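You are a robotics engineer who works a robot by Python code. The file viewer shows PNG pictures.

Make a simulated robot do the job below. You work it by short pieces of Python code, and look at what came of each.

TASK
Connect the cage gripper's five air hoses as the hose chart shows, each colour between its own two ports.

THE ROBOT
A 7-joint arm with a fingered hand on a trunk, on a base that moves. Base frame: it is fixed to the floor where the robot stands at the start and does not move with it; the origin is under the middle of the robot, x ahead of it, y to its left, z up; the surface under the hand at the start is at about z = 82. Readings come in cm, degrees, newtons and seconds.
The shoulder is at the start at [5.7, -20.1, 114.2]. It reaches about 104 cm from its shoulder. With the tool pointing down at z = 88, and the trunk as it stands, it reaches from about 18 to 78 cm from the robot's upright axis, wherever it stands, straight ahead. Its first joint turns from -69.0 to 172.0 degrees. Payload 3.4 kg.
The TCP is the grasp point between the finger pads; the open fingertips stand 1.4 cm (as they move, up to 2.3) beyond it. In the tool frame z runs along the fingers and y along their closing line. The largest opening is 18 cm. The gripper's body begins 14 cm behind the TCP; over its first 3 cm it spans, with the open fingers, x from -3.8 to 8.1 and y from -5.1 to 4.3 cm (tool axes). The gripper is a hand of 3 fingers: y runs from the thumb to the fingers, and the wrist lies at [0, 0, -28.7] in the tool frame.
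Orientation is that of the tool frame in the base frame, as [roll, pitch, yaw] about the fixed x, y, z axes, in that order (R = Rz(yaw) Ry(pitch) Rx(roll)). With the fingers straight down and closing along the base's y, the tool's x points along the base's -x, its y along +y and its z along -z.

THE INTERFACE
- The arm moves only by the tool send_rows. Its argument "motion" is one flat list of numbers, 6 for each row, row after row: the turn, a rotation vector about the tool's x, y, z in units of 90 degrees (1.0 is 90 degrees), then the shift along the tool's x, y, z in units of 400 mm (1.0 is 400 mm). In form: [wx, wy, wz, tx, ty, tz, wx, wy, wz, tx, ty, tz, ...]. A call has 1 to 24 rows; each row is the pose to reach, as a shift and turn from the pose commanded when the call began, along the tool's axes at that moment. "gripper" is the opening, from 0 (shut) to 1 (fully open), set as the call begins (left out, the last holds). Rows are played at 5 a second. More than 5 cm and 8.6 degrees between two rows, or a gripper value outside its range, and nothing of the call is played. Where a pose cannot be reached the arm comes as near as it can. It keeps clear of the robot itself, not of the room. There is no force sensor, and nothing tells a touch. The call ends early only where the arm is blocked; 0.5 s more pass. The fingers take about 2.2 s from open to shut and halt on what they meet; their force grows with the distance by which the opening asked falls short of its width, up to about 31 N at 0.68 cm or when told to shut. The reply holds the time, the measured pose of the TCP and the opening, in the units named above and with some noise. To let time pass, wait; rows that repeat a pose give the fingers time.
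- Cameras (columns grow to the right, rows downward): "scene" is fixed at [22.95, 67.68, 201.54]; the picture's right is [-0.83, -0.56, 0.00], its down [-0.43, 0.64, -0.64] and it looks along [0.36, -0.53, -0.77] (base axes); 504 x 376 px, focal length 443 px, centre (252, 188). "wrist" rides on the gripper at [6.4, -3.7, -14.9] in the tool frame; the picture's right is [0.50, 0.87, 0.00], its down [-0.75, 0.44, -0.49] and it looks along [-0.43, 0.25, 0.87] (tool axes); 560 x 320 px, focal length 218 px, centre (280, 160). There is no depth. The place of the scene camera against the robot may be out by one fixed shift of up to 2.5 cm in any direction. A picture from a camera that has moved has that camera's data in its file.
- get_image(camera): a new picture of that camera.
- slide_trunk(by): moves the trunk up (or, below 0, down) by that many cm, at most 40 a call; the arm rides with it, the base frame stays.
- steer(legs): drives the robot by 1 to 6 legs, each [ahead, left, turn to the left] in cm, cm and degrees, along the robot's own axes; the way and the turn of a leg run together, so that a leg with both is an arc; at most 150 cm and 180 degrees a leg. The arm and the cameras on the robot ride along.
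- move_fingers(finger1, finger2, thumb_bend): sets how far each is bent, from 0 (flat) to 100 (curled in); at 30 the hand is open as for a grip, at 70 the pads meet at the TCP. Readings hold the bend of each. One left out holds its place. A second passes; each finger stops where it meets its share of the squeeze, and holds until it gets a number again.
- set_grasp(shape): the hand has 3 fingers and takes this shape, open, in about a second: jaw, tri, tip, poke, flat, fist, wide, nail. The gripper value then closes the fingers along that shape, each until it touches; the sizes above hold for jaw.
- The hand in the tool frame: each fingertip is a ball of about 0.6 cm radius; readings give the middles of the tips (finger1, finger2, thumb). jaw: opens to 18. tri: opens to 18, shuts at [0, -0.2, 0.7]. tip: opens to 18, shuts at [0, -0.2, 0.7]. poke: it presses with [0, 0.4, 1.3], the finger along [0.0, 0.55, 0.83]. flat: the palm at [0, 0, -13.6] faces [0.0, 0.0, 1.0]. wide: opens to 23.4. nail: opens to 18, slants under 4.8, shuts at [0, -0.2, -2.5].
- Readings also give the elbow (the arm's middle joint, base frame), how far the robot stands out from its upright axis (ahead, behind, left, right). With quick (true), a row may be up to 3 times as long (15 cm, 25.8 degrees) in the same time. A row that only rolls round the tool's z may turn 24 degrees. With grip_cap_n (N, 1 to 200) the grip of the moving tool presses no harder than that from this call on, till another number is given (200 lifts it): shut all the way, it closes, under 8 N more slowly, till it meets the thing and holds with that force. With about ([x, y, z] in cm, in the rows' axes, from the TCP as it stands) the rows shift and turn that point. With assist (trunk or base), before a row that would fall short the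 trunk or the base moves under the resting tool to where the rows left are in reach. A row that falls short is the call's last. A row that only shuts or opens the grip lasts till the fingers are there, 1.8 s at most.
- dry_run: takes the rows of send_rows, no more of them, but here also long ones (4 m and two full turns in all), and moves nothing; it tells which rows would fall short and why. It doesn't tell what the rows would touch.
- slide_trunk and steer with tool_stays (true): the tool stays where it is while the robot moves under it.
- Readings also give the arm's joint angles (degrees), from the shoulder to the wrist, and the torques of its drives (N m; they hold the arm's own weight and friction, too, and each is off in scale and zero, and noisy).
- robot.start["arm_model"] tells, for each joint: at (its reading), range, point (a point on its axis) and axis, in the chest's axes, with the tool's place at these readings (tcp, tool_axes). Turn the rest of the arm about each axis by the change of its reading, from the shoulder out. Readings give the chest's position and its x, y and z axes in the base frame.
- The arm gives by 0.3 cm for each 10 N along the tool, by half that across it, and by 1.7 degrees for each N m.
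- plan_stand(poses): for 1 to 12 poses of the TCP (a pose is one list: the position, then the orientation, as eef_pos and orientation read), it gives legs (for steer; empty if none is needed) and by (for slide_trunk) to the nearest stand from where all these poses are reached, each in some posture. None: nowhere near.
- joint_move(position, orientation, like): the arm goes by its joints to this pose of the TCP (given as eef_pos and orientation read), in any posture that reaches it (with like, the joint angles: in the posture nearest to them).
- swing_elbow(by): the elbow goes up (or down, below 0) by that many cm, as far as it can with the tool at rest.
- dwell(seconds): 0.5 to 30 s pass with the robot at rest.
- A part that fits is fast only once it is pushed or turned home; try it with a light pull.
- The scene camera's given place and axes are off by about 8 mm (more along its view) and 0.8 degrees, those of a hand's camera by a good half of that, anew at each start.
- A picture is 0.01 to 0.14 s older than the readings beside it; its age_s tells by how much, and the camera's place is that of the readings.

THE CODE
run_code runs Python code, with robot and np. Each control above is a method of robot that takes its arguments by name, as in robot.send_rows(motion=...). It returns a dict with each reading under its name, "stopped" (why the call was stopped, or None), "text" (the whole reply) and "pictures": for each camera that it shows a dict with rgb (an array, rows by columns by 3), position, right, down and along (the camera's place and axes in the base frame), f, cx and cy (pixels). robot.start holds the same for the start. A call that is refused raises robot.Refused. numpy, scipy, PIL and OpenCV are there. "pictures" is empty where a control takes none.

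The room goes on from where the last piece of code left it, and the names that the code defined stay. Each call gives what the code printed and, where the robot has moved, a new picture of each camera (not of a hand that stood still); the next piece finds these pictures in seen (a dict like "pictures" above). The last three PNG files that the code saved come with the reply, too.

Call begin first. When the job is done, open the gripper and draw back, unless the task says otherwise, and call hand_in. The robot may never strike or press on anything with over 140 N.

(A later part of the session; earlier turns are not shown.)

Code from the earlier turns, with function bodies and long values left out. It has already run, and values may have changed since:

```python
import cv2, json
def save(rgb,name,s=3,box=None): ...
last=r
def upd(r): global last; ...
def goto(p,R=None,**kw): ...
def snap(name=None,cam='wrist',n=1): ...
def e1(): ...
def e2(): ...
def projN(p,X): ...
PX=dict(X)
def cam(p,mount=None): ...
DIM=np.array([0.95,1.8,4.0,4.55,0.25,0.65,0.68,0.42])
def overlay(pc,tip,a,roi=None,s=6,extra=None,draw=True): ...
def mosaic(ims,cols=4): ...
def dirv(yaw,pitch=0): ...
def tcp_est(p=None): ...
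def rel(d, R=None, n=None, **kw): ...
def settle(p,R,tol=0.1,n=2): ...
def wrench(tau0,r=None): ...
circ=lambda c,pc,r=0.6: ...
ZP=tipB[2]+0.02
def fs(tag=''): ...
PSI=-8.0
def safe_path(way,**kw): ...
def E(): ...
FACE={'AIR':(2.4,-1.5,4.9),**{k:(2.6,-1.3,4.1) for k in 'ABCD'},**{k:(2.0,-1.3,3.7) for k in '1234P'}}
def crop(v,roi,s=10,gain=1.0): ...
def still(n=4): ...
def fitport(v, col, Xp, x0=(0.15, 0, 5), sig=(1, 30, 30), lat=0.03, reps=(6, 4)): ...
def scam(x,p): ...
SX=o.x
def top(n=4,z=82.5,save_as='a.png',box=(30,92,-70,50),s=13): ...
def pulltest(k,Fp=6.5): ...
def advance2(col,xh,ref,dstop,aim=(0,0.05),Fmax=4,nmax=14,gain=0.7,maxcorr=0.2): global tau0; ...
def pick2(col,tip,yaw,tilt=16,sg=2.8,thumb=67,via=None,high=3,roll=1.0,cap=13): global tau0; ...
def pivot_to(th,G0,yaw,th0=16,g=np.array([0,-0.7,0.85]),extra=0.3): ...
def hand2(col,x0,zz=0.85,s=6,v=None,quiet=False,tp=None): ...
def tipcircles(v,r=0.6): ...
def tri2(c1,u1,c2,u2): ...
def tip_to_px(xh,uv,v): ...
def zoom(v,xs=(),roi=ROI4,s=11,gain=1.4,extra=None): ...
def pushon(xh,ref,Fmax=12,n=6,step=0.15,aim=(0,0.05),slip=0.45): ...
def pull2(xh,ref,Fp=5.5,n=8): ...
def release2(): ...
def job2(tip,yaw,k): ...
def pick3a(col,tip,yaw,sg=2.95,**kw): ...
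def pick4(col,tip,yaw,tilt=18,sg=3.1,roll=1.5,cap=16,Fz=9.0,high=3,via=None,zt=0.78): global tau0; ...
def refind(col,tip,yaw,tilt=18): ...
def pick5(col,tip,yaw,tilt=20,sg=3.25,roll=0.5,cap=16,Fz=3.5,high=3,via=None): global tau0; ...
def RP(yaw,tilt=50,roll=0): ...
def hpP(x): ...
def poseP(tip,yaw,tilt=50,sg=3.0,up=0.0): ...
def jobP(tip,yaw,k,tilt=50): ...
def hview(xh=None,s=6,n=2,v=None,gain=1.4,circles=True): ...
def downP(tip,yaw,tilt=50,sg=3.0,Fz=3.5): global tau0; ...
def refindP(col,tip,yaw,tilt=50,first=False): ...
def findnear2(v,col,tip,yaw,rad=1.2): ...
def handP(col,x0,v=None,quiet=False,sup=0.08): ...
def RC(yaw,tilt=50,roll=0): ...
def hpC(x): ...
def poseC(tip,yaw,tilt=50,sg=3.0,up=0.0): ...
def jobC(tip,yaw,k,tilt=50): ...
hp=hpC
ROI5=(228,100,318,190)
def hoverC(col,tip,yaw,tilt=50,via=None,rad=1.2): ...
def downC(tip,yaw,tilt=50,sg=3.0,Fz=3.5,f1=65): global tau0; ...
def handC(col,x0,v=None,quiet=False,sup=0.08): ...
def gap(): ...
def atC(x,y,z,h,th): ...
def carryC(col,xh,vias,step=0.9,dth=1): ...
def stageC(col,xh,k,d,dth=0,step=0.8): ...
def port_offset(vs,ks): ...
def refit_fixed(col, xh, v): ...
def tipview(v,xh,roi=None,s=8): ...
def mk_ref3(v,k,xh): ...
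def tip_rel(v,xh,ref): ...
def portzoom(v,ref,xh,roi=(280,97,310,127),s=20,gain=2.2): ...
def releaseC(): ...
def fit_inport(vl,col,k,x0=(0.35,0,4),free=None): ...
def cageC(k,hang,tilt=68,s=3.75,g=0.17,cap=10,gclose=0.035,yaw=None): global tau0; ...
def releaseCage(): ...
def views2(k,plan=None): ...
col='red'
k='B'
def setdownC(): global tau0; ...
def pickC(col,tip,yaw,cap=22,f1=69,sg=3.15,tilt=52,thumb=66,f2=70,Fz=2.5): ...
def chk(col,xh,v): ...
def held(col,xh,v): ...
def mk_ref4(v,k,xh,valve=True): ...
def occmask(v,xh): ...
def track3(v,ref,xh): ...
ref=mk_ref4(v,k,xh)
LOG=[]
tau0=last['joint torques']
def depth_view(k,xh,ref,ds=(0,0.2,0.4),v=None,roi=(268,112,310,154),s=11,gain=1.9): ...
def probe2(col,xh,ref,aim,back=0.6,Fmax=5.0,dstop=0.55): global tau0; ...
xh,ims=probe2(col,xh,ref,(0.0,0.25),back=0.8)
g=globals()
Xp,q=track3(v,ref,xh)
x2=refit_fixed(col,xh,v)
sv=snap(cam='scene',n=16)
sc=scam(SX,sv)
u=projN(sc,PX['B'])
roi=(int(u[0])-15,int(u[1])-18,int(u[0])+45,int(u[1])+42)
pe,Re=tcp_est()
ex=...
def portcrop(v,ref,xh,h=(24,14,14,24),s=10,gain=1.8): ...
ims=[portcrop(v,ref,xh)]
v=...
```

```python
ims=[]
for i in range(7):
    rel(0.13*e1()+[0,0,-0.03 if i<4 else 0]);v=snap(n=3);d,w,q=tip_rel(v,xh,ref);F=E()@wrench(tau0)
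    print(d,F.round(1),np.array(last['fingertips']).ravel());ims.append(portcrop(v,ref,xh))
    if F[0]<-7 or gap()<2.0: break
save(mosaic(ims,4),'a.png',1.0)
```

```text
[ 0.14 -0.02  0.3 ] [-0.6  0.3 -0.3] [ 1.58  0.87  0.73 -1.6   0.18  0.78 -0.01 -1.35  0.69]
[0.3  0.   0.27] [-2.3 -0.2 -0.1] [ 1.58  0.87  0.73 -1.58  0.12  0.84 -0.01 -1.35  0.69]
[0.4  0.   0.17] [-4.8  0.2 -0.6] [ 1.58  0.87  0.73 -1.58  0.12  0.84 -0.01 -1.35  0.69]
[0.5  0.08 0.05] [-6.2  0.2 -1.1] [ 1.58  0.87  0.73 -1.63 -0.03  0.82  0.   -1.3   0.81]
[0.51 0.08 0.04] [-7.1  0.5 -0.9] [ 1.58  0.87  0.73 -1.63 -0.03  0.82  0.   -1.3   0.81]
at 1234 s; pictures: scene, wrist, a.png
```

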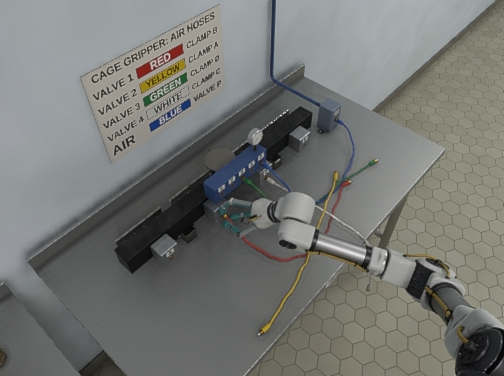

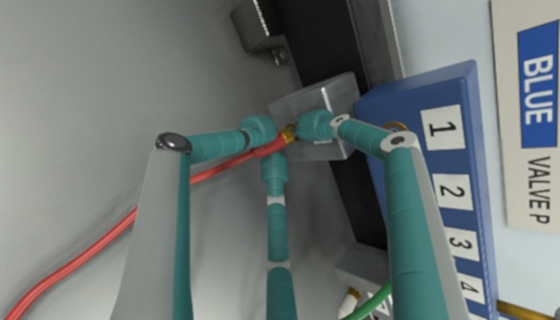

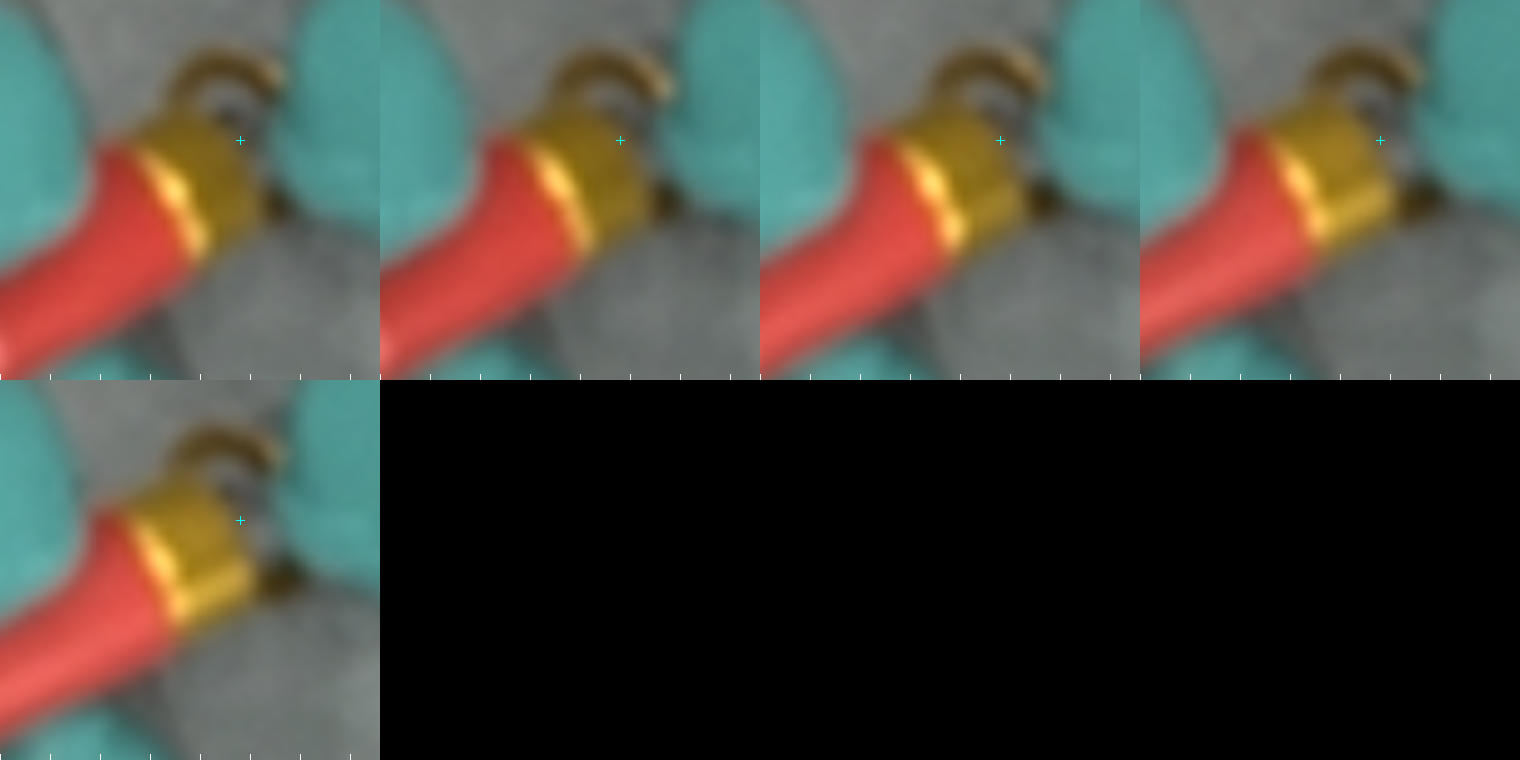

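```python
rel(-0.1*e1());releaseC()
upd(robot.send_rows(motion=[0]*6,gripper=0.24))
hv=views2(k);hang,ims=fit_inport(hv,col,k,free=None);print(hang)
save(mosaic(ims,2),'a.png',1.3)
```

```text
[74.98, 4.26, 88.82] [65.0, 63.0, 62.0] [[1.58, 0.87, 0.73], [-1.97, 1.06, 0.72], [0.07, -2.3, 0.72]] 2.06 F [ 4.86  0.08 -1.82]
depth 0.11 yaw -9.2 pitch 1.6 port offset [0. 0. 0.]
[ 77.38   4.26  87.42 -17.18   1.63]
at 1242 s; pictures: scene, wrist, a.png
```

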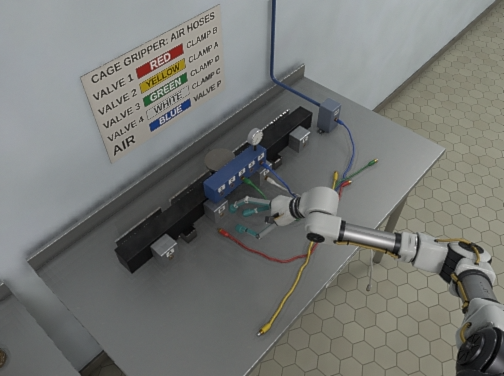

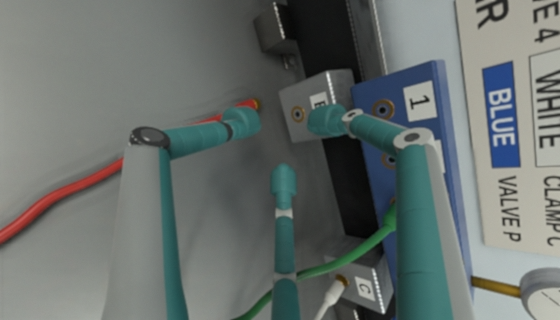

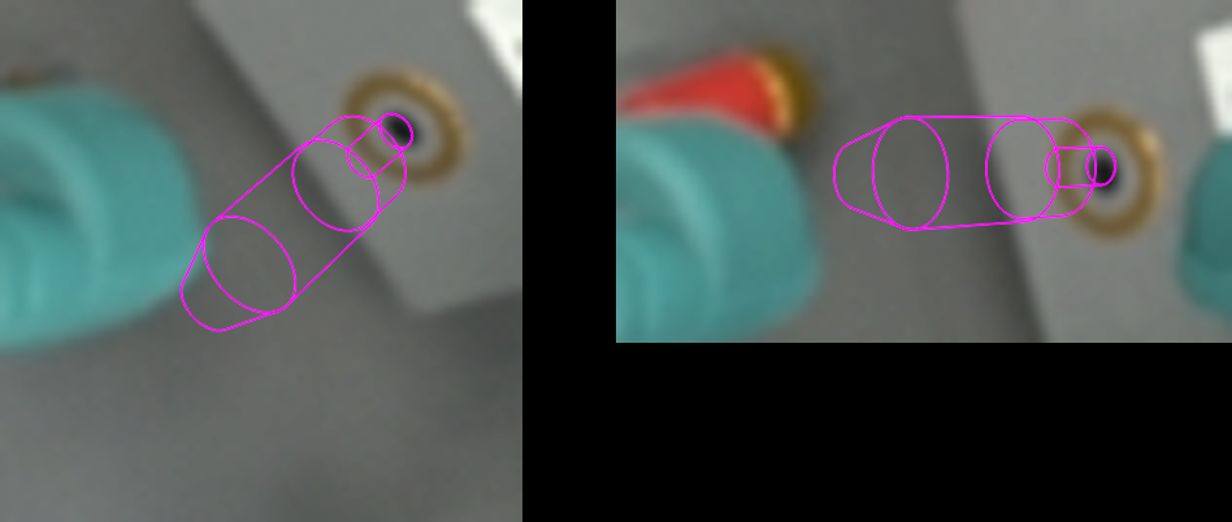

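```python
print(len(LOG))
prev=None;ser=[]
for i,v in enumerate(LOG):
    kk=min(PX,key=lambda k:np.linalg.norm(PX[k]-v['tp']));d=E()@(v['tp']-PX[kk])
    if prev is None or kk!=prev[0] or d[0]<prev[1][0]-0.25: ser.append([kk,i,i])
    ser[-1][2]=i;prev=(kk,d)
for s in ser: print(s,(E()@(LOG[s[2]]['tp']-PX[s[0]])).round(2),np.array(LOG[s[2]]['tips']).ravel())
top()
```

```text
18
['B', 0, 8] [-3.   -0.16  1.33] [ 1.58  0.87  0.73 -1.48  0.14  0.75 -0.01 -1.43  0.83]
['B', 9, 17] [-2.55 -0.21  1.59] [ 1.58  0.87  0.73 -1.7   0.06  0.84 -0.01 -1.43  0.83]
at 1242 s; pictures: a.png
```

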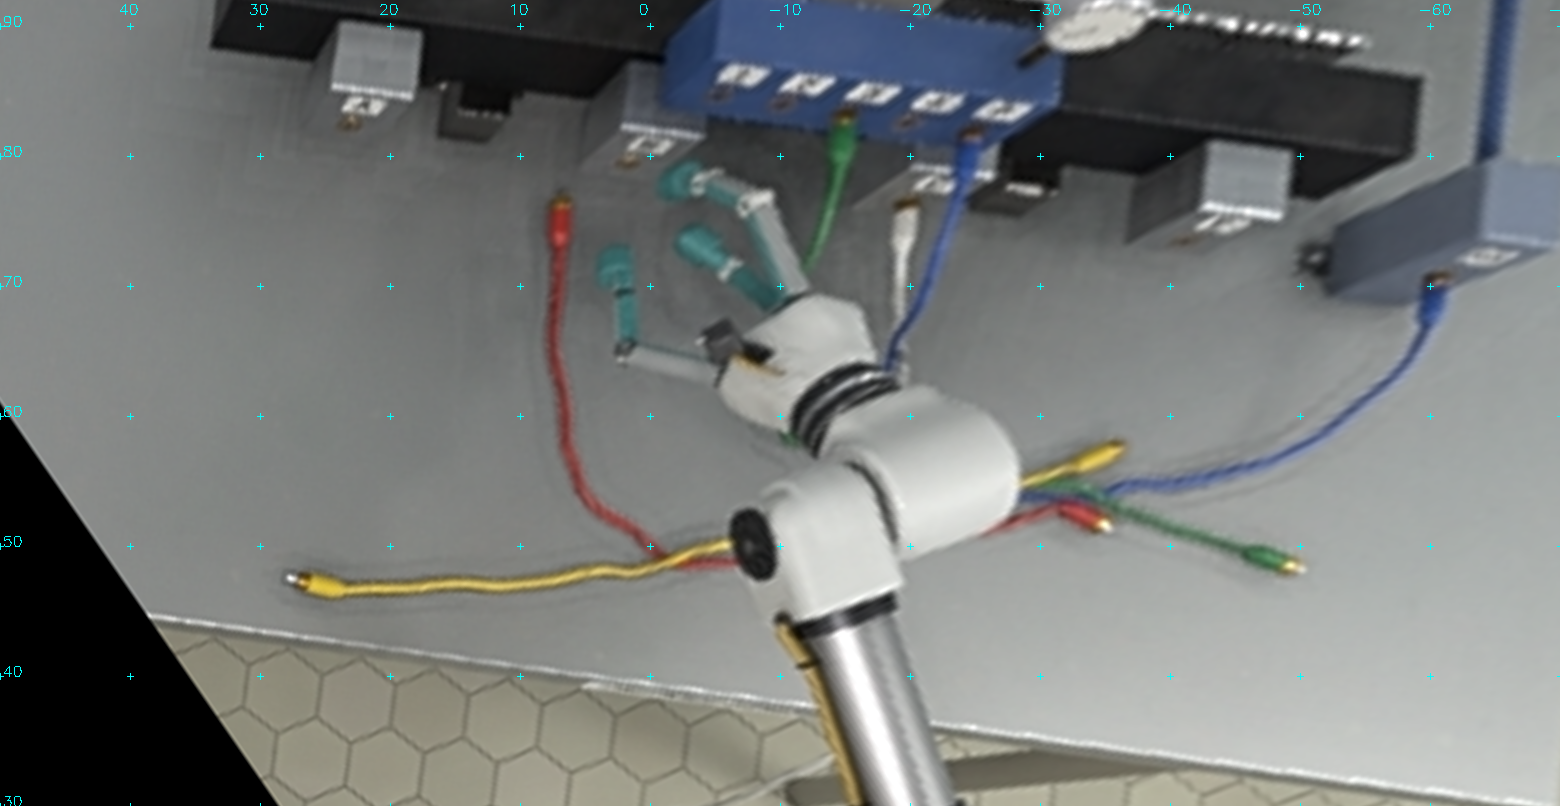

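```python
ims=[]
ref['T']=ref['T0'].copy()
for i in [0,2,3,4,5,6,7,8,9,10,11,12,13,14,17]:
    im=portcrop(LOG[i],ref,xh,h=(20,10,10,18),s=12,gain=2.0);d,w,q=tip_rel(LOG[i],xh,ref)
    cv2.putText(im,'%d: %.2f %.2f %.2f'%(i,*d),(5,20),0,0.6,(255,255,255),2);ims.append(im)
save(mosaic(ims,5),'a.png',1)
print(DIM if 'DIM' in g else [n for n in g if n.isupper()])
```

```text
[0.95 1.7  3.66 4.53 0.25 0.62 0.66 0.38]
at 1242 s; pictures: a.png
```

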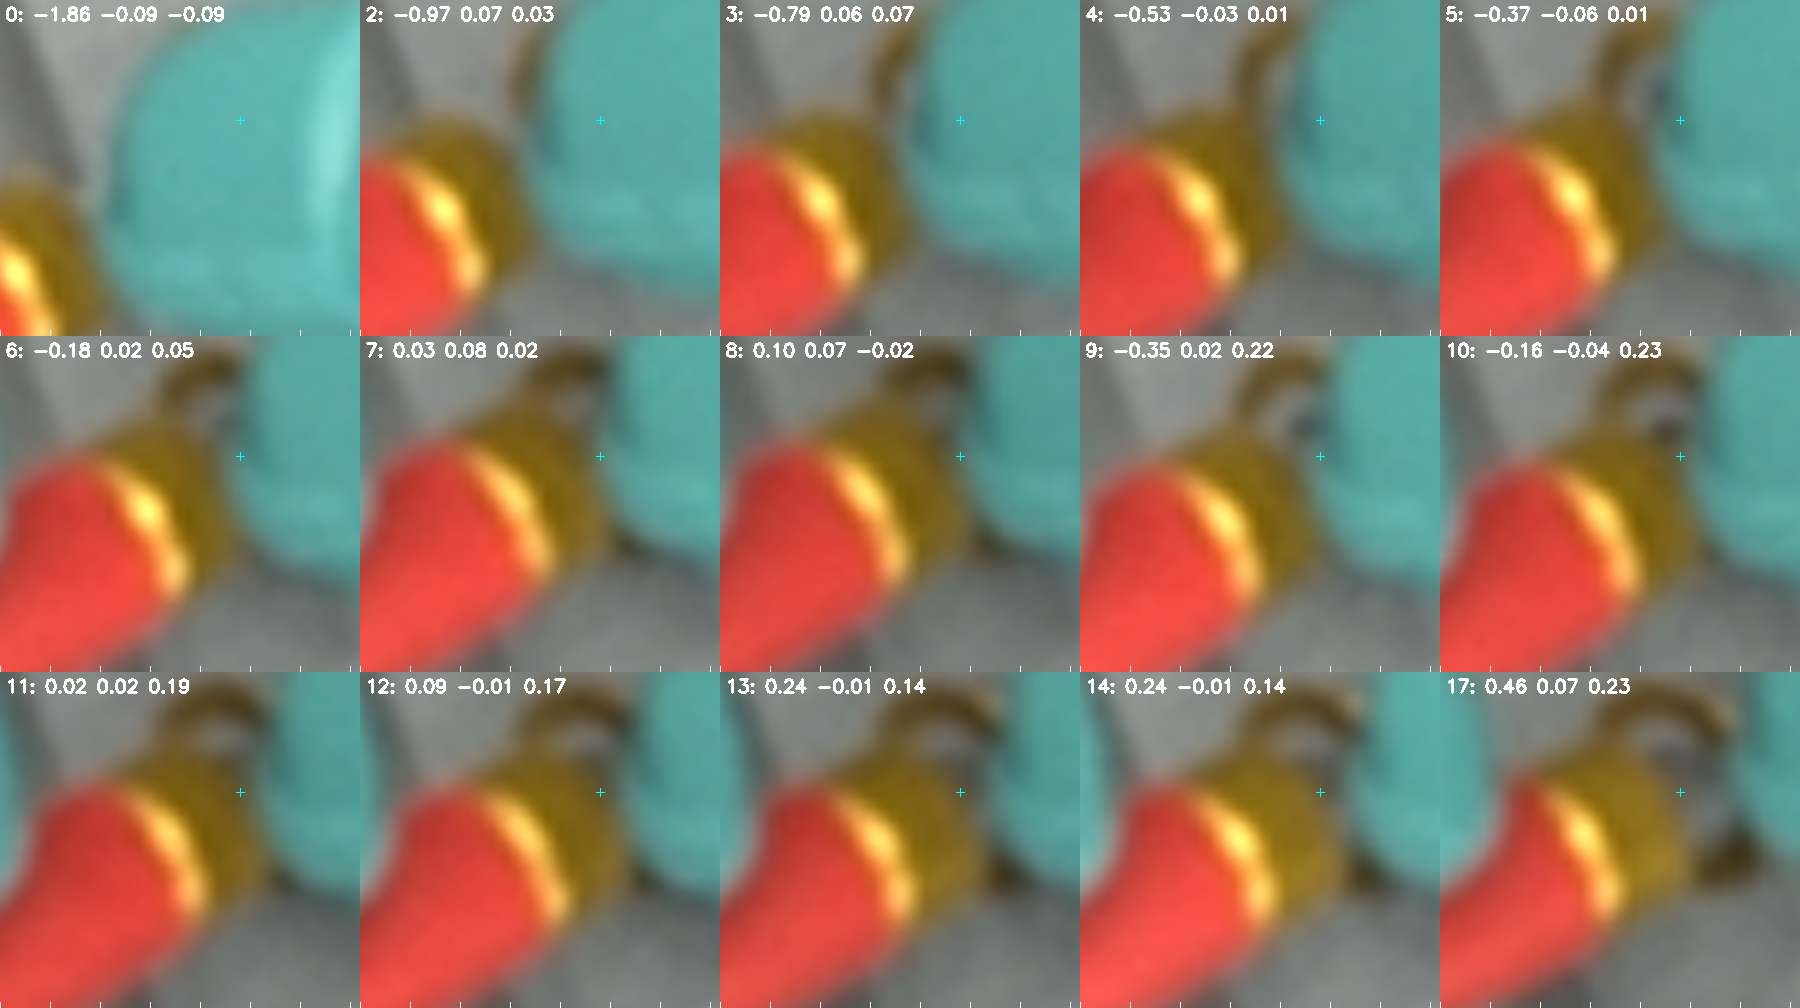

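```python
print(FACE)
pc=cam(LOG[17])
for nm_,uw,us in [('joint',(340,119),(223.5,207.1)),('cap',(318,125),(222.3,210.6)),('knuckle',(398,141),(231.5,200.5)),('collar',(288.5,134.5),(225.2,217.2))]:
    X=tri2(pc,uw,sc,us);X=X[0] if isinstance(X,tuple) else X
    print(nm_,E()@(X-PX['B']))
print(E()@(PX['1']-PX['B']))
pe,Re=tcp_est(LOG[17]);print([E()@(pe+Re@np.array(t)-PX['B']) for t in LOG[17]['tips']])
```

```text
{'AIR': (2.4, -1.5, 4.9), 'A': (2.6, -1.3, 4.1), 'B': (2.6, -1.3, 4.1), 'C': (2.6, -1.3, 4.1), 'D': (2.6, -1.3, 4.1), '1': (2.0, -1.3, 3.7), '2': (2.0, -1.3, 3.7), '3': (2.0, -1.3, 3.7), '4': (2.0, -1.3, 3.7), 'P': (2.0, -1.3, 3.7)}
joint [-2.04  0.87  6.61]
cap [-1.24  0.51  4.23]
knuckle [-4.15 -0.01 10.39]
collar [-2.32  0.51  2.15]
[ 0.99 -1.6   8.03]
[array([-0.97,  0.24,  2.42]), array([-2.7 , -1.1 , -0.15]), array([-2.72,  1.08,  0.41])]
at 1242 s; pictures: none, as the robot has not moved
```

```python
def hoverC2(col,tip,yaw,tilt=52,via=None,rad=1.2,back=0.0,dpsi=0,up=2.8):
    upd(robot.move_fingers(finger1=60,finger2=61,thumb_bend=60))
    p,R=poseC(np.array(tip)-back*dirv(yaw),yaw-dpsi,tilt,up=up)
    safe_path((via or [])+[(p+[0,0,3],R)],step=2,astep=6);goto(p,R,step=1);settle(p,R,tol=0.12)
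    v=snap(n=3);tip,yaw,im=findnear2(v,col,tip,yaw,rad=rad);save(mosaic([im,np.clip(overlay(cam(v),tip,dirv(yaw),ROI5,s=5,draw=False),0,255).astype(np.uint8)],2),'b.png',1.0)
    return tip,yaw
col='red';k='B'
tip,yaw=hoverC2(col,np.array([77.5,6.9,ZP]),-2,back=2.0,dpsi=10)
v=snap();print('clamp B left edge y',(PX['B']+2.6*e2()))
```

```text
plug [77.83  6.74 82.7  -2.   -0.89] score 0.16 from guess [ 0.33 -0.16  0.  ]
clamp B left edge y [77.64  6.87 87.41]
at 1246 s; pictures: scene, wrist, b.png
```

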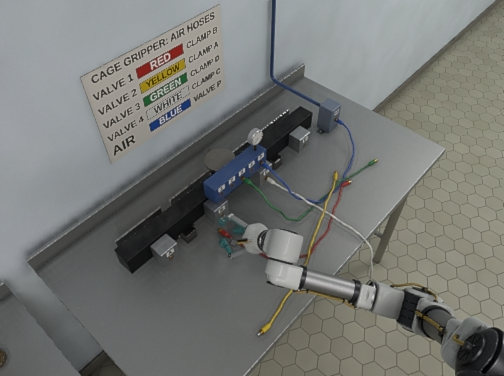

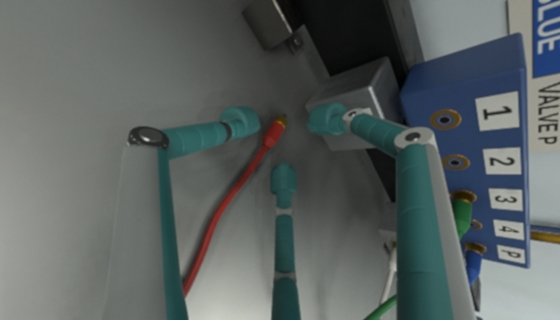

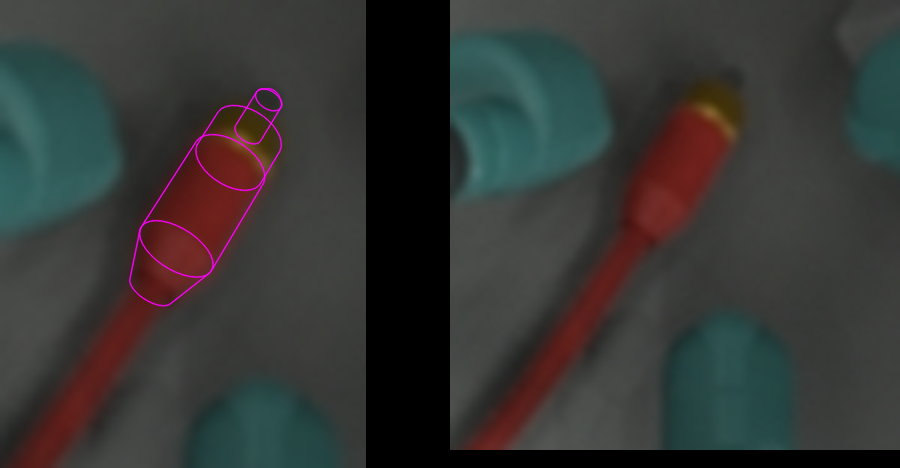

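```python
def pickC2(col,tip,yaw,dpsi=10,dl=0.2,sg=3.2,f1=68,cap=18,thumb=67,f2=69,tilt=52,Fz=3.0):
    G=np.array(tip)-dirv(yaw)*sg-dl*dirv(yaw+90);y2=yaw-dpsi;t2=G+dirv(y2)*sg
    upd(robot.send_rows(motion=[0]*6,grip_cap_n=cap))
    downC(t2,y2,tilt,sg,Fz=Fz,f1=f1)
    ims=[hview()]
    upd(robot.move_fingers(thumb_bend=thumb,finger2=f2));upd(robot.dwell(seconds=0.5));fs();ims.append(hview())
    rel([0,0,0.6],step=0.25);fs();ims.append(hview())
    rel([0,0,0.8],step=0.4);fs();xh,im,v=handC(col,[0,0,sg,dpsi,tilt-3]);ims.append(im);print('gap %.2f'%gap(),still(3))
    save(mosaic(ims,4),'a.png',1.1)
    return xh
xh=pickC2(col,tip,yaw)
```

```text
tips z [84.08 82.71 82.59] F [-1.2 -0.2  4.3] off (fwd,left) [0.   0.13] [[0.88, 0.5, 0.8], [-1.48, 0.87, 0.66], [0.04, -1.62, 0.92]]
 [74.5, 6.66, 83.83] [68.0, 68.0, 65.0] [[0.88, 0.5, 0.8], [-0.81, 0.27, 0.91], [0.0, -1.74, 0.58]] 0.93 F [ 0.22 -3.28  3.92]
 [74.58, 6.73, 84.18] [68.0, 68.0, 67.0] [[0.88, 0.5, 0.8], [-0.74, 0.87, 0.68], [-0.07, -1.36, 0.81]] 0.69 F [-0.18 -0.3  -1.45]
 [74.54, 6.69, 85.09] [68.0, 68.0, 68.0] [[0.88, 0.5, 0.8], [-0.92, 0.76, 0.7], [0.04, -1.19, 0.76]] 0.48 F [-0.2  -0.45 -1.17]
hand [-0.05  0.17  4.49 16.41 22.62  2.35] (mid -0.03 0.14) res 0.090 | world tip [78.52  7.18 86.22] yaw 6.9 pitch 27.7
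gap 2.17 [0.006, 0.008]
at 1262 s; pictures: scene, wrist, a.png
```

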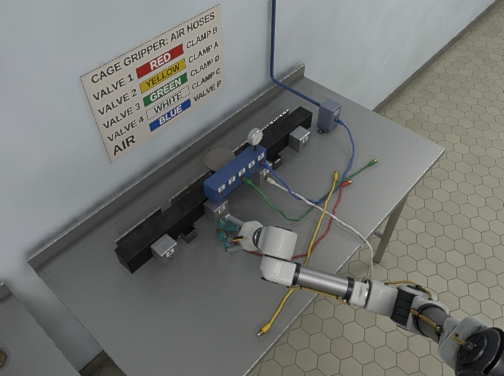

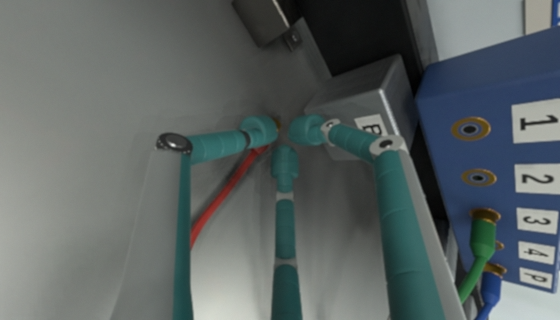

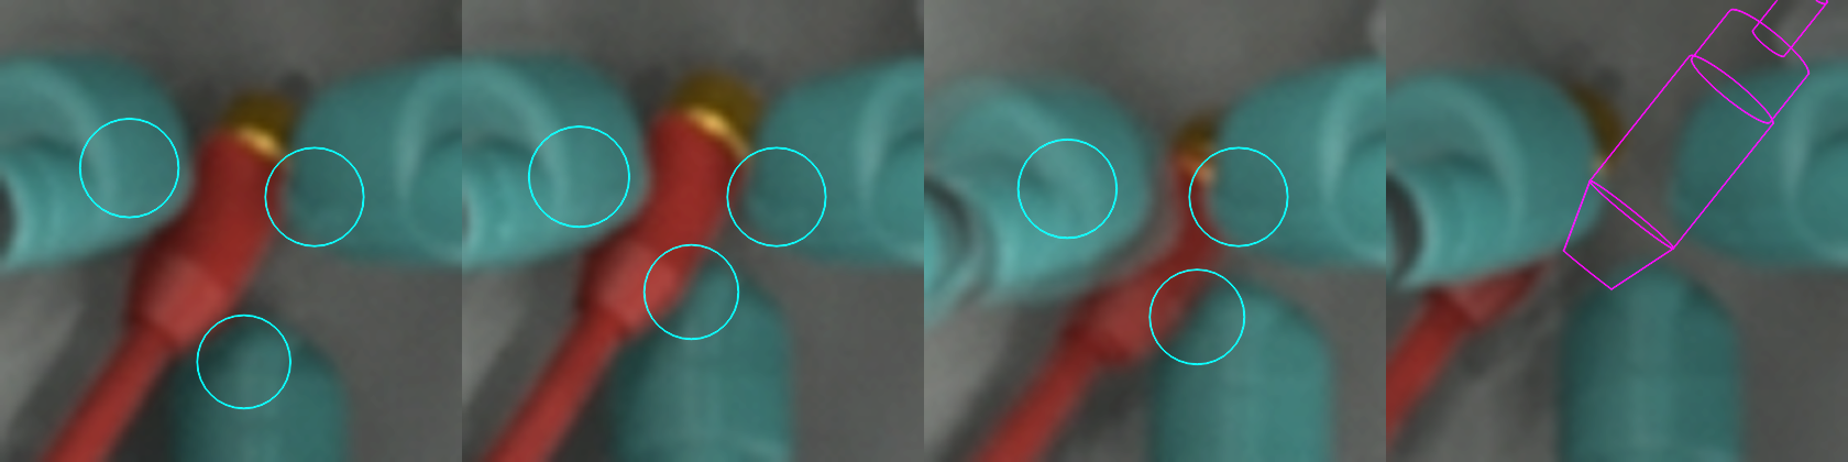

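```python
upd(robot.move_fingers(finger2=63,thumb_bend=63));rel([-1.5,0,1.5],step=0.7)
tip,yaw=hoverC2(col,tip,yaw,back=2.0)
xh=pickC2(col,tip,yaw,dpsi=0,dl=0.0,f1=69,sg=3.15)
```

```text
plug [77.85  7.06 82.69 -3.91 -0.1 ] score 0.23 from guess [ 0.03  0.32 -0.01]
tips z [84.16 82.7  82.78] F [-0.8  0.6  3.6] off (fwd,left) [-0.09  0.05] [[0.82, 0.54, 0.72], [-1.5, 0.84, 0.7], [-0.05, -1.27, 0.82]]
 [74.53, 7.28, 83.74] [69.0, 68.0, 64.0] [[0.74, 0.5, 0.63], [-1.06, 0.25, 0.69], [0.0, -1.66, 0.63]] 0.69 F [0.02 1.05 3.59]
 [74.44, 7.21, 84.02] [69.0, 69.0, 64.0] [[0.74, 0.5, 0.63], [-1.06, 0.25, 0.69], [0.0, -1.66, 0.63]] 0.7 F [-0.02  0.65 -0.48]
 [74.66, 7.14, 85.05] [69.0, 69.0, 64.0] [[0.74, 0.5, 0.63], [-1.06, 0.25, 0.69], [0.0, -1.66, 0.63]] 0.7 F [ 1.44  0.6  -0.9 ]
hand [ 0.24 -0.05  3.44 -0.11 55.32 -1.92] (mid 0.35 -0.06) res 0.130 | world tip [78.19  7.27 83.72] yaw -3.9 pitch -3.2
gap 2.19 [0.007, 0.007]
at 1285 s; pictures: scene, wrist, b.png, a.png
```

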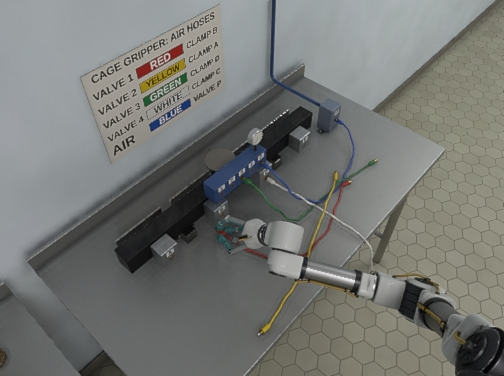

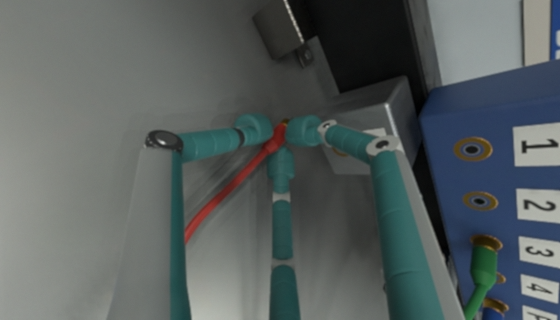

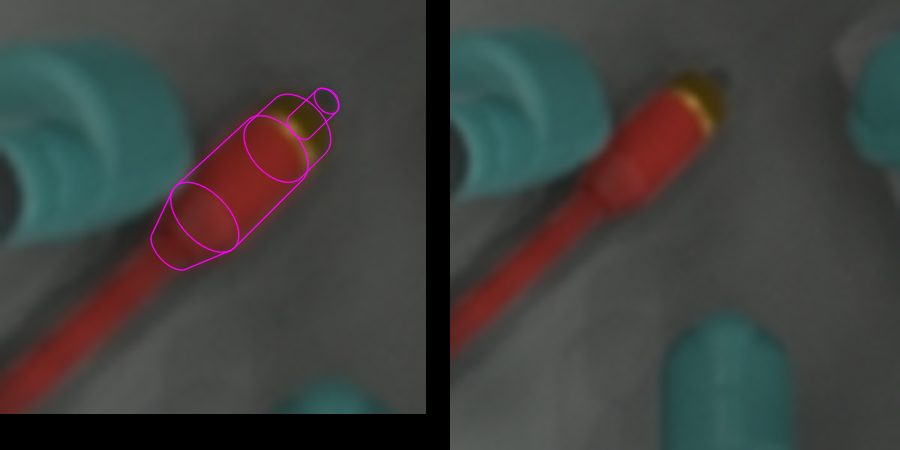

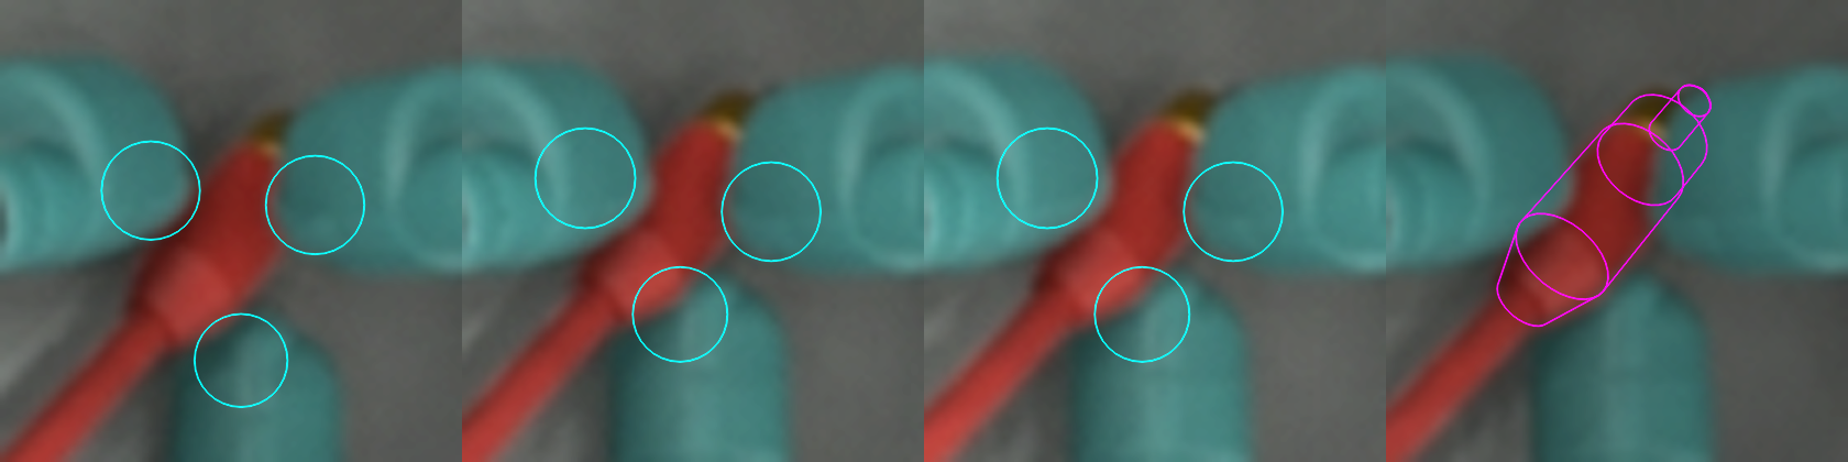

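```python
xh=carryC(col,xh,[(72.0,6.6,84.3,-5),(71.5,5.2,87.4,-8)],dth=-2)
v=snap(n=6);chk(col,xh,v)
xh,im,v=handC(col,xh,v=v)
save(mosaic([im,hview(v=v,circles=False)],2),'b.png',1.5)
```

```text
[71.63, 6.67, 85.2] [[0.74, 0.5, 0.63], [-1.06, 0.25, 0.69], [0.0, -1.66, 0.63]] gap 2.19
hand [ 0.23 -0.07  3.45 -0.83 54.79 -4.2 ] (mid 0.35 -0.07) res 0.135 | world tip [75.24  6.61 83.98] yaw -5.7 pitch -1.6
[71.34, 5.39, 88.47] [[0.74, 0.5, 0.63], [-1.06, 0.25, 0.69], [0.0, -1.66, 0.63]] gap 2.19
hand [ 0.24 -0.05  3.46 -0.63 54.21 -7.7 ] (mid 0.35 -0.07) res 0.131 | world tip [74.93  5.18 87.24] yaw -7.6 pitch -1.3
hand [ 0.24 -0.04  3.45 -0.82 54.63 -7.86] (mid 0.35 -0.07) res 0.131 | world tip [74.92  5.18 87.23] yaw -7.8 pitch -1.7
at 1287 s; pictures: scene, wrist, a.png, b.png
```

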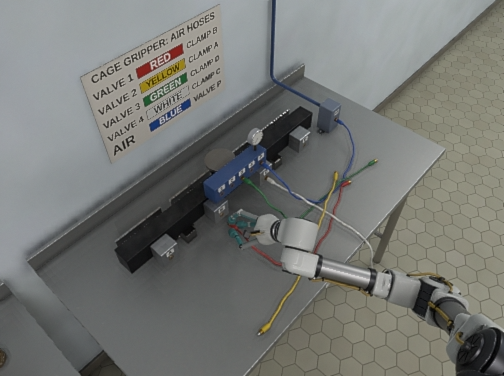

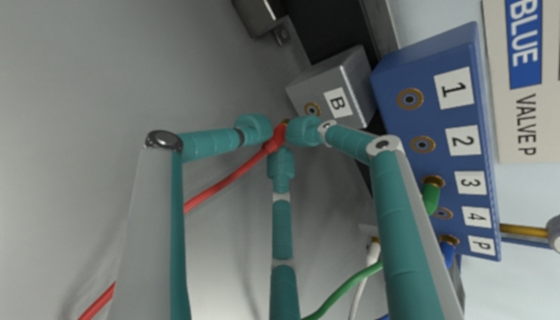

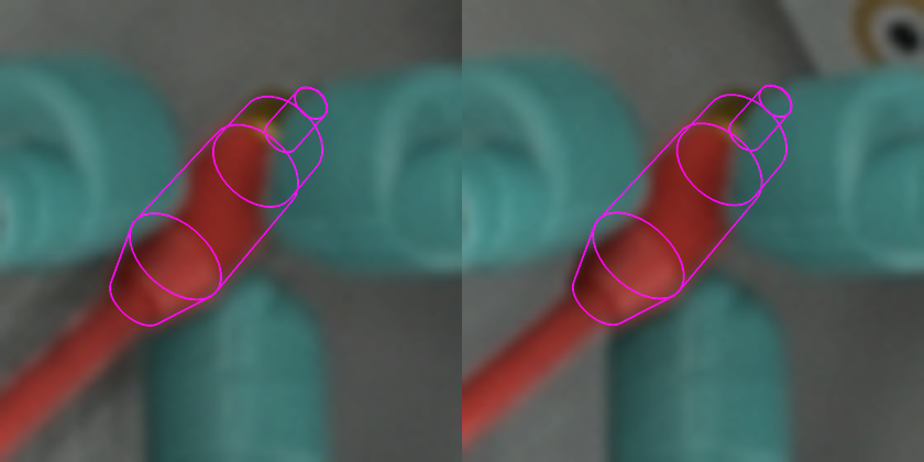

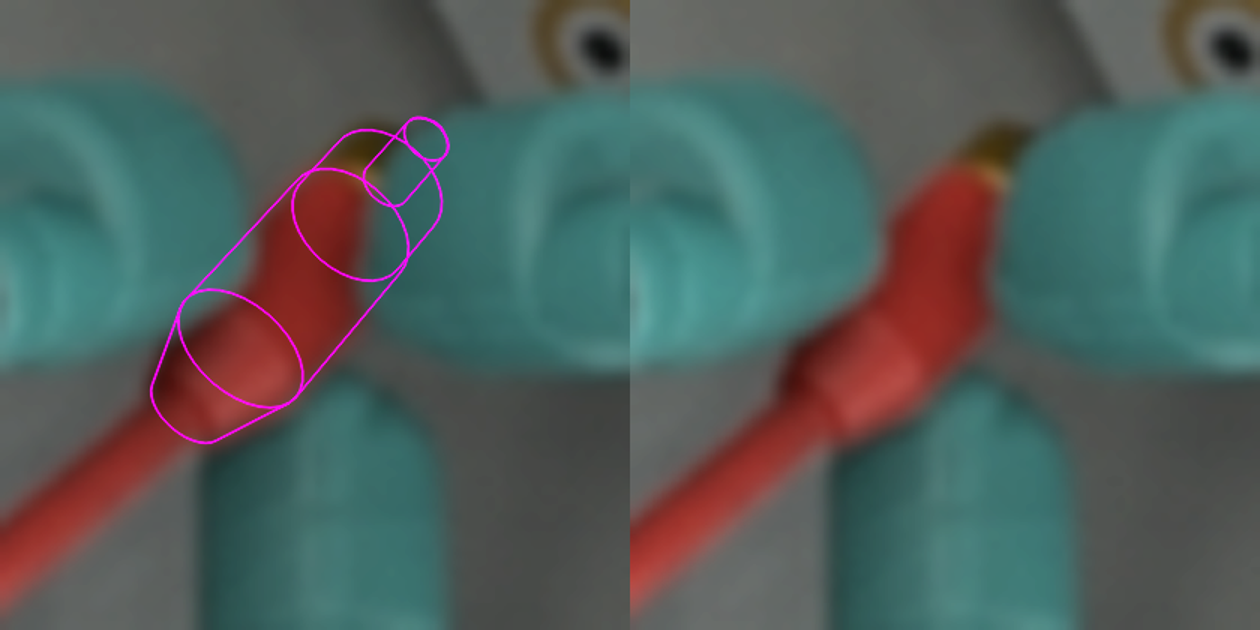

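```python
def probeF(xh,ref,aim,Fmax=3.5,start=-0.55,dmax=0.6,verbose=False):
    global tau0
    aim=np.array(aim,float)
    d,w,q=tip_rel(snap(n=2),xh,ref)
    if d[0]>start: rel(E().T@np.r_[start-d[0]-0.1,0,0],step=0.3)
    for i in range(8):
        d,w,q=tip_rel(snap(n=2),xh,ref);e=aim-d[1:]
        if np.abs(e).max()<0.07 and d[0]>start-0.2: break
        rel(E().T@np.r_[np.clip(start-d[0],0,0.8),0.9*e],step=0.4)
    taus=[];log=[]
    for i in range(14):
        e=aim-d[1:];c=np.clip(0.6*e,-0.1,0.1);c[np.abs(e)<0.035]=0
        rel(E().T@np.r_[0.12,c])
        v=snap(n=2);d,w,q=tip_rel(v,xh,ref)
        if d[0]<-0.25 or not taus: taus.append(last['joint torques']);tau0=np.mean(taus[-2:],0)
        F=E()@wrench(tau0);log.append(np.r_[d,F]);LOG.append(v)
        if F[0]<-Fmax or d[0]>dmax: break
    L=np.array(log)
    print('aim',aim,'| '+' '.join('%.2f:%.1f'%(l[0],-l[3]) for l in L),'| end',L[-1,1:3],'Flat',L[-1,4:].round(1),'q %.2f'%q,np.array(last['fingertips'])[:,:2].ravel())
    return v
LOG=[]
xh,im,v=stageC(col,xh,k,2.2,dth=-1)
v=snap(n=6);xh,im,v=handC(col,xh,v=v)
ref=mk_ref4(v,k,xh,valve=True);print(tip_rel(v,xh,ref))
v1=probeF(xh,ref,(0.38,0.0));v2=probeF(xh,ref,(0,0.0))
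save(mosaic([portcrop(v1,ref,xh),portcrop(v2,ref,xh),hview(xh,v=v2,circles=False)],3),'a.png',1.2)
```

```text
[71.43, 4.81, 88.37] [[0.74, 0.5, 0.63], [-1.06, 0.25, 0.69], [0.0, -1.66, 0.63]] gap 2.19
hand [ 0.23 -0.08  3.47 -0.23 52.9  -7.61] (mid 0.35 -0.07) res 0.131 | world tip [75.08  4.6  87.25] yaw -7.7 pitch 0.5
hand [ 0.23 -0.07  3.47 -0.68 54.64 -8.64] (mid 0.35 -0.07) res 0.131 | world tip [75.07  4.57 87.15] yaw -8.2 pitch -1.2
port offset [ 0.15 -0.11 -0.03] px 0.06 ['B', '1', '2']
(array([-2.41,  0.14, -0.34]), array([ 1.  , -0.  , -0.02]), np.float64(9.625704888636594e-16))
aim [0.38 0.  ] | -0.39:-0.0 -0.26:-0.8 -0.11:0.4 -0.07:1.4 0.06:1.2 0.13:2.4 0.16:5.3 | end [0.34 0.01] Flat [-0.2  0.4] q 0.27 [ 0.74  0.5  -1.05  0.18  0.   -1.66]
aim [0. 0.] | -0.37:-0.0 -0.36:0.2 -0.13:-1.4 0.01:0.2 0.08:0.8 0.21:0.1 0.31:3.8 | end [0.04 0.  ] Flat [-0.3 -0.2] q 0.28 [ 0.74  0.5  -0.97  0.26  0.   -1.66]
at 1301 s; pictures: scene, wrist, a.png
```

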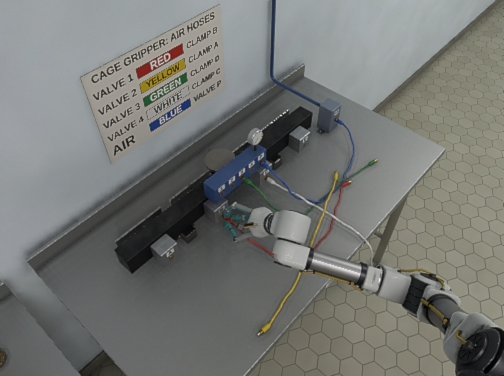

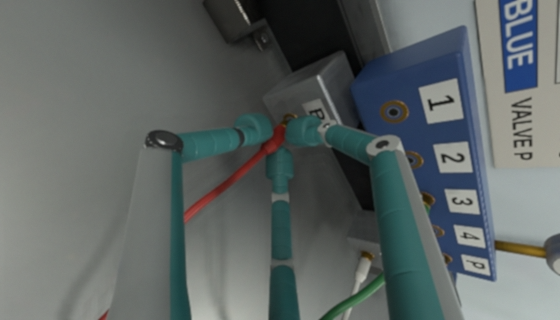

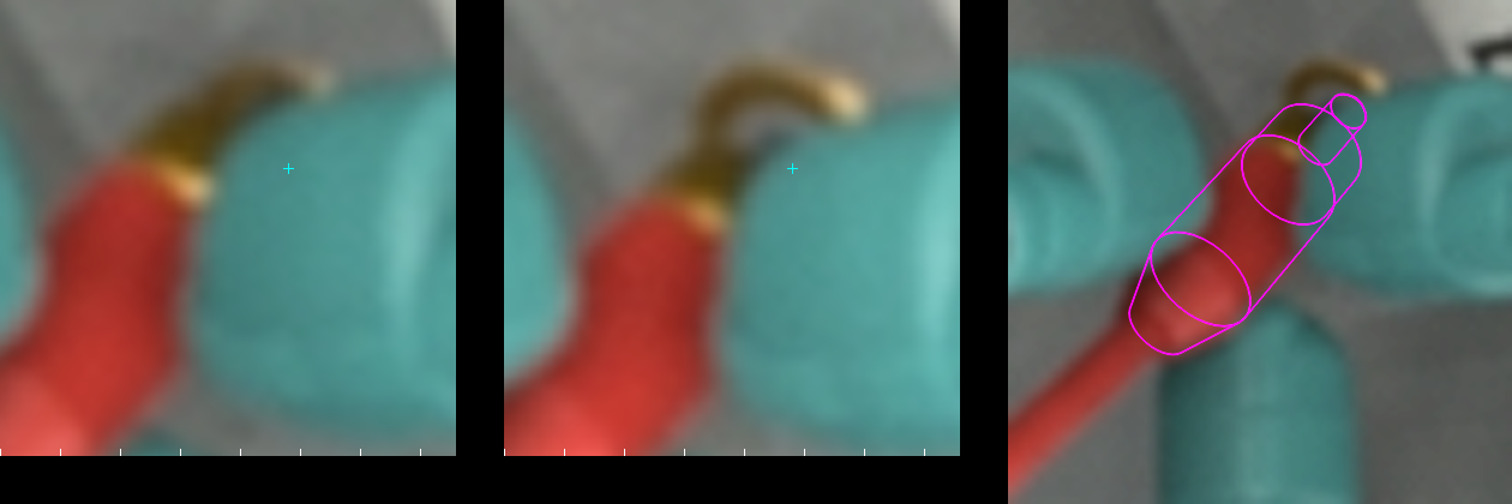

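```python
vs_=[]
for aim in [(0.17,0),(0.05,0.2),(0.05,-0.2),(-0.17,0)]:
    vs_.append(probeF(xh,ref,aim,start=-0.35,Fmax=3.0,dmax=0.75))
save(mosaic([portcrop(v,ref,xh) for v in vs_],4),'a.png',1.1)
```

```text
aim [0.17 0.  ] | -0.28:-0.0 -0.15:-2.7 -0.02:1.5 0.14:0.3 0.15:0.8 0.26:2.3 0.35:2.7 0.46:5.3 | end [0.19 0.01] Flat [-0.7 -0.4] q 0.29 [ 0.74  0.5  -1.19  0.05  0.   -1.66]
aim [0.05 0.2 ] | -0.13:-0.0 -0.07:5.2 | end [-0.    0.27] Flat [-0.6  2.1] q 0.25 [ 0.74  0.5  -1.16  0.17  0.   -1.66]
aim [ 0.05 -0.2 ] | -0.25:-0.0 -0.12:0.4 0.00:0.3 0.00:0.8 0.16:0.7 0.27:0.5 0.33:3.8 | end [ 0.03 -0.2 ] Flat [ 0.9 -0.3] q 0.27 [ 0.74  0.5  -1.16  0.17  0.   -1.66]
aim [-0.17  0.  ] | -0.14:-0.0 0.00:-1.9 0.11:-3.3 0.17:1.0 0.20:3.6 | end [-0.19 -0.04] Flat [ 0.2 -1.1] q 0.27 [ 0.74  0.5  -1.15  0.09  0.   -1.66]
at 1320 s; pictures: scene, wrist, a.png
```

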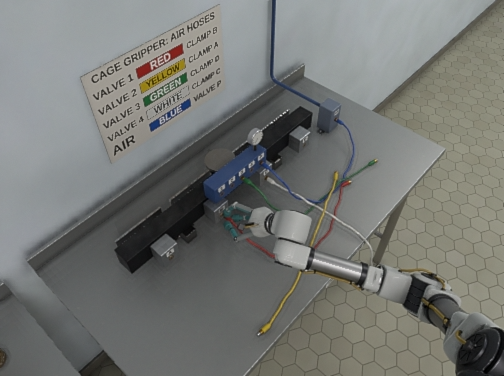

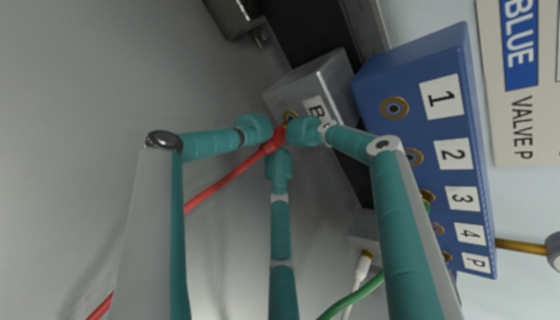

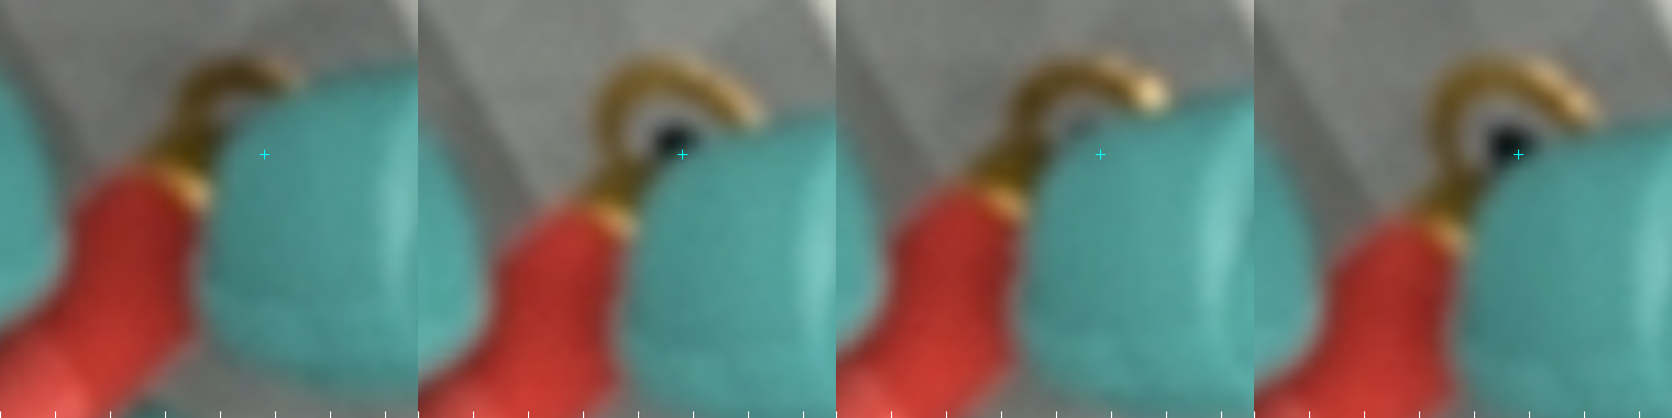

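```python
v1=probeF(xh,ref,(0.14,-0.1),start=-0.45,Fmax=6.5,dmax=0.9)
v=snap(n=5)
save(mosaic([portcrop(v,ref,xh)]+depth_view(k,xh,ref,ds=(0,0.2,0.4),v=v,roi=(265,105,305,145))[1:],4),'a.png',1.0)
```

```text
aim [ 0.14 -0.1 ] | -0.31:-0.0 -0.20:-0.3 -0.05:0.6 0.07:-0.8 0.14:1.7 0.28:1.6 0.36:3.7 0.41:3.7 0.43:5.8 0.56:7.3 | end [ 0.15 -0.15] Flat [-0.1 -0.3] q 0.30 [ 0.74  0.5  -1.21  0.04  0.   -1.66]
at 1327 s; pictures: scene, wrist, a.png
```

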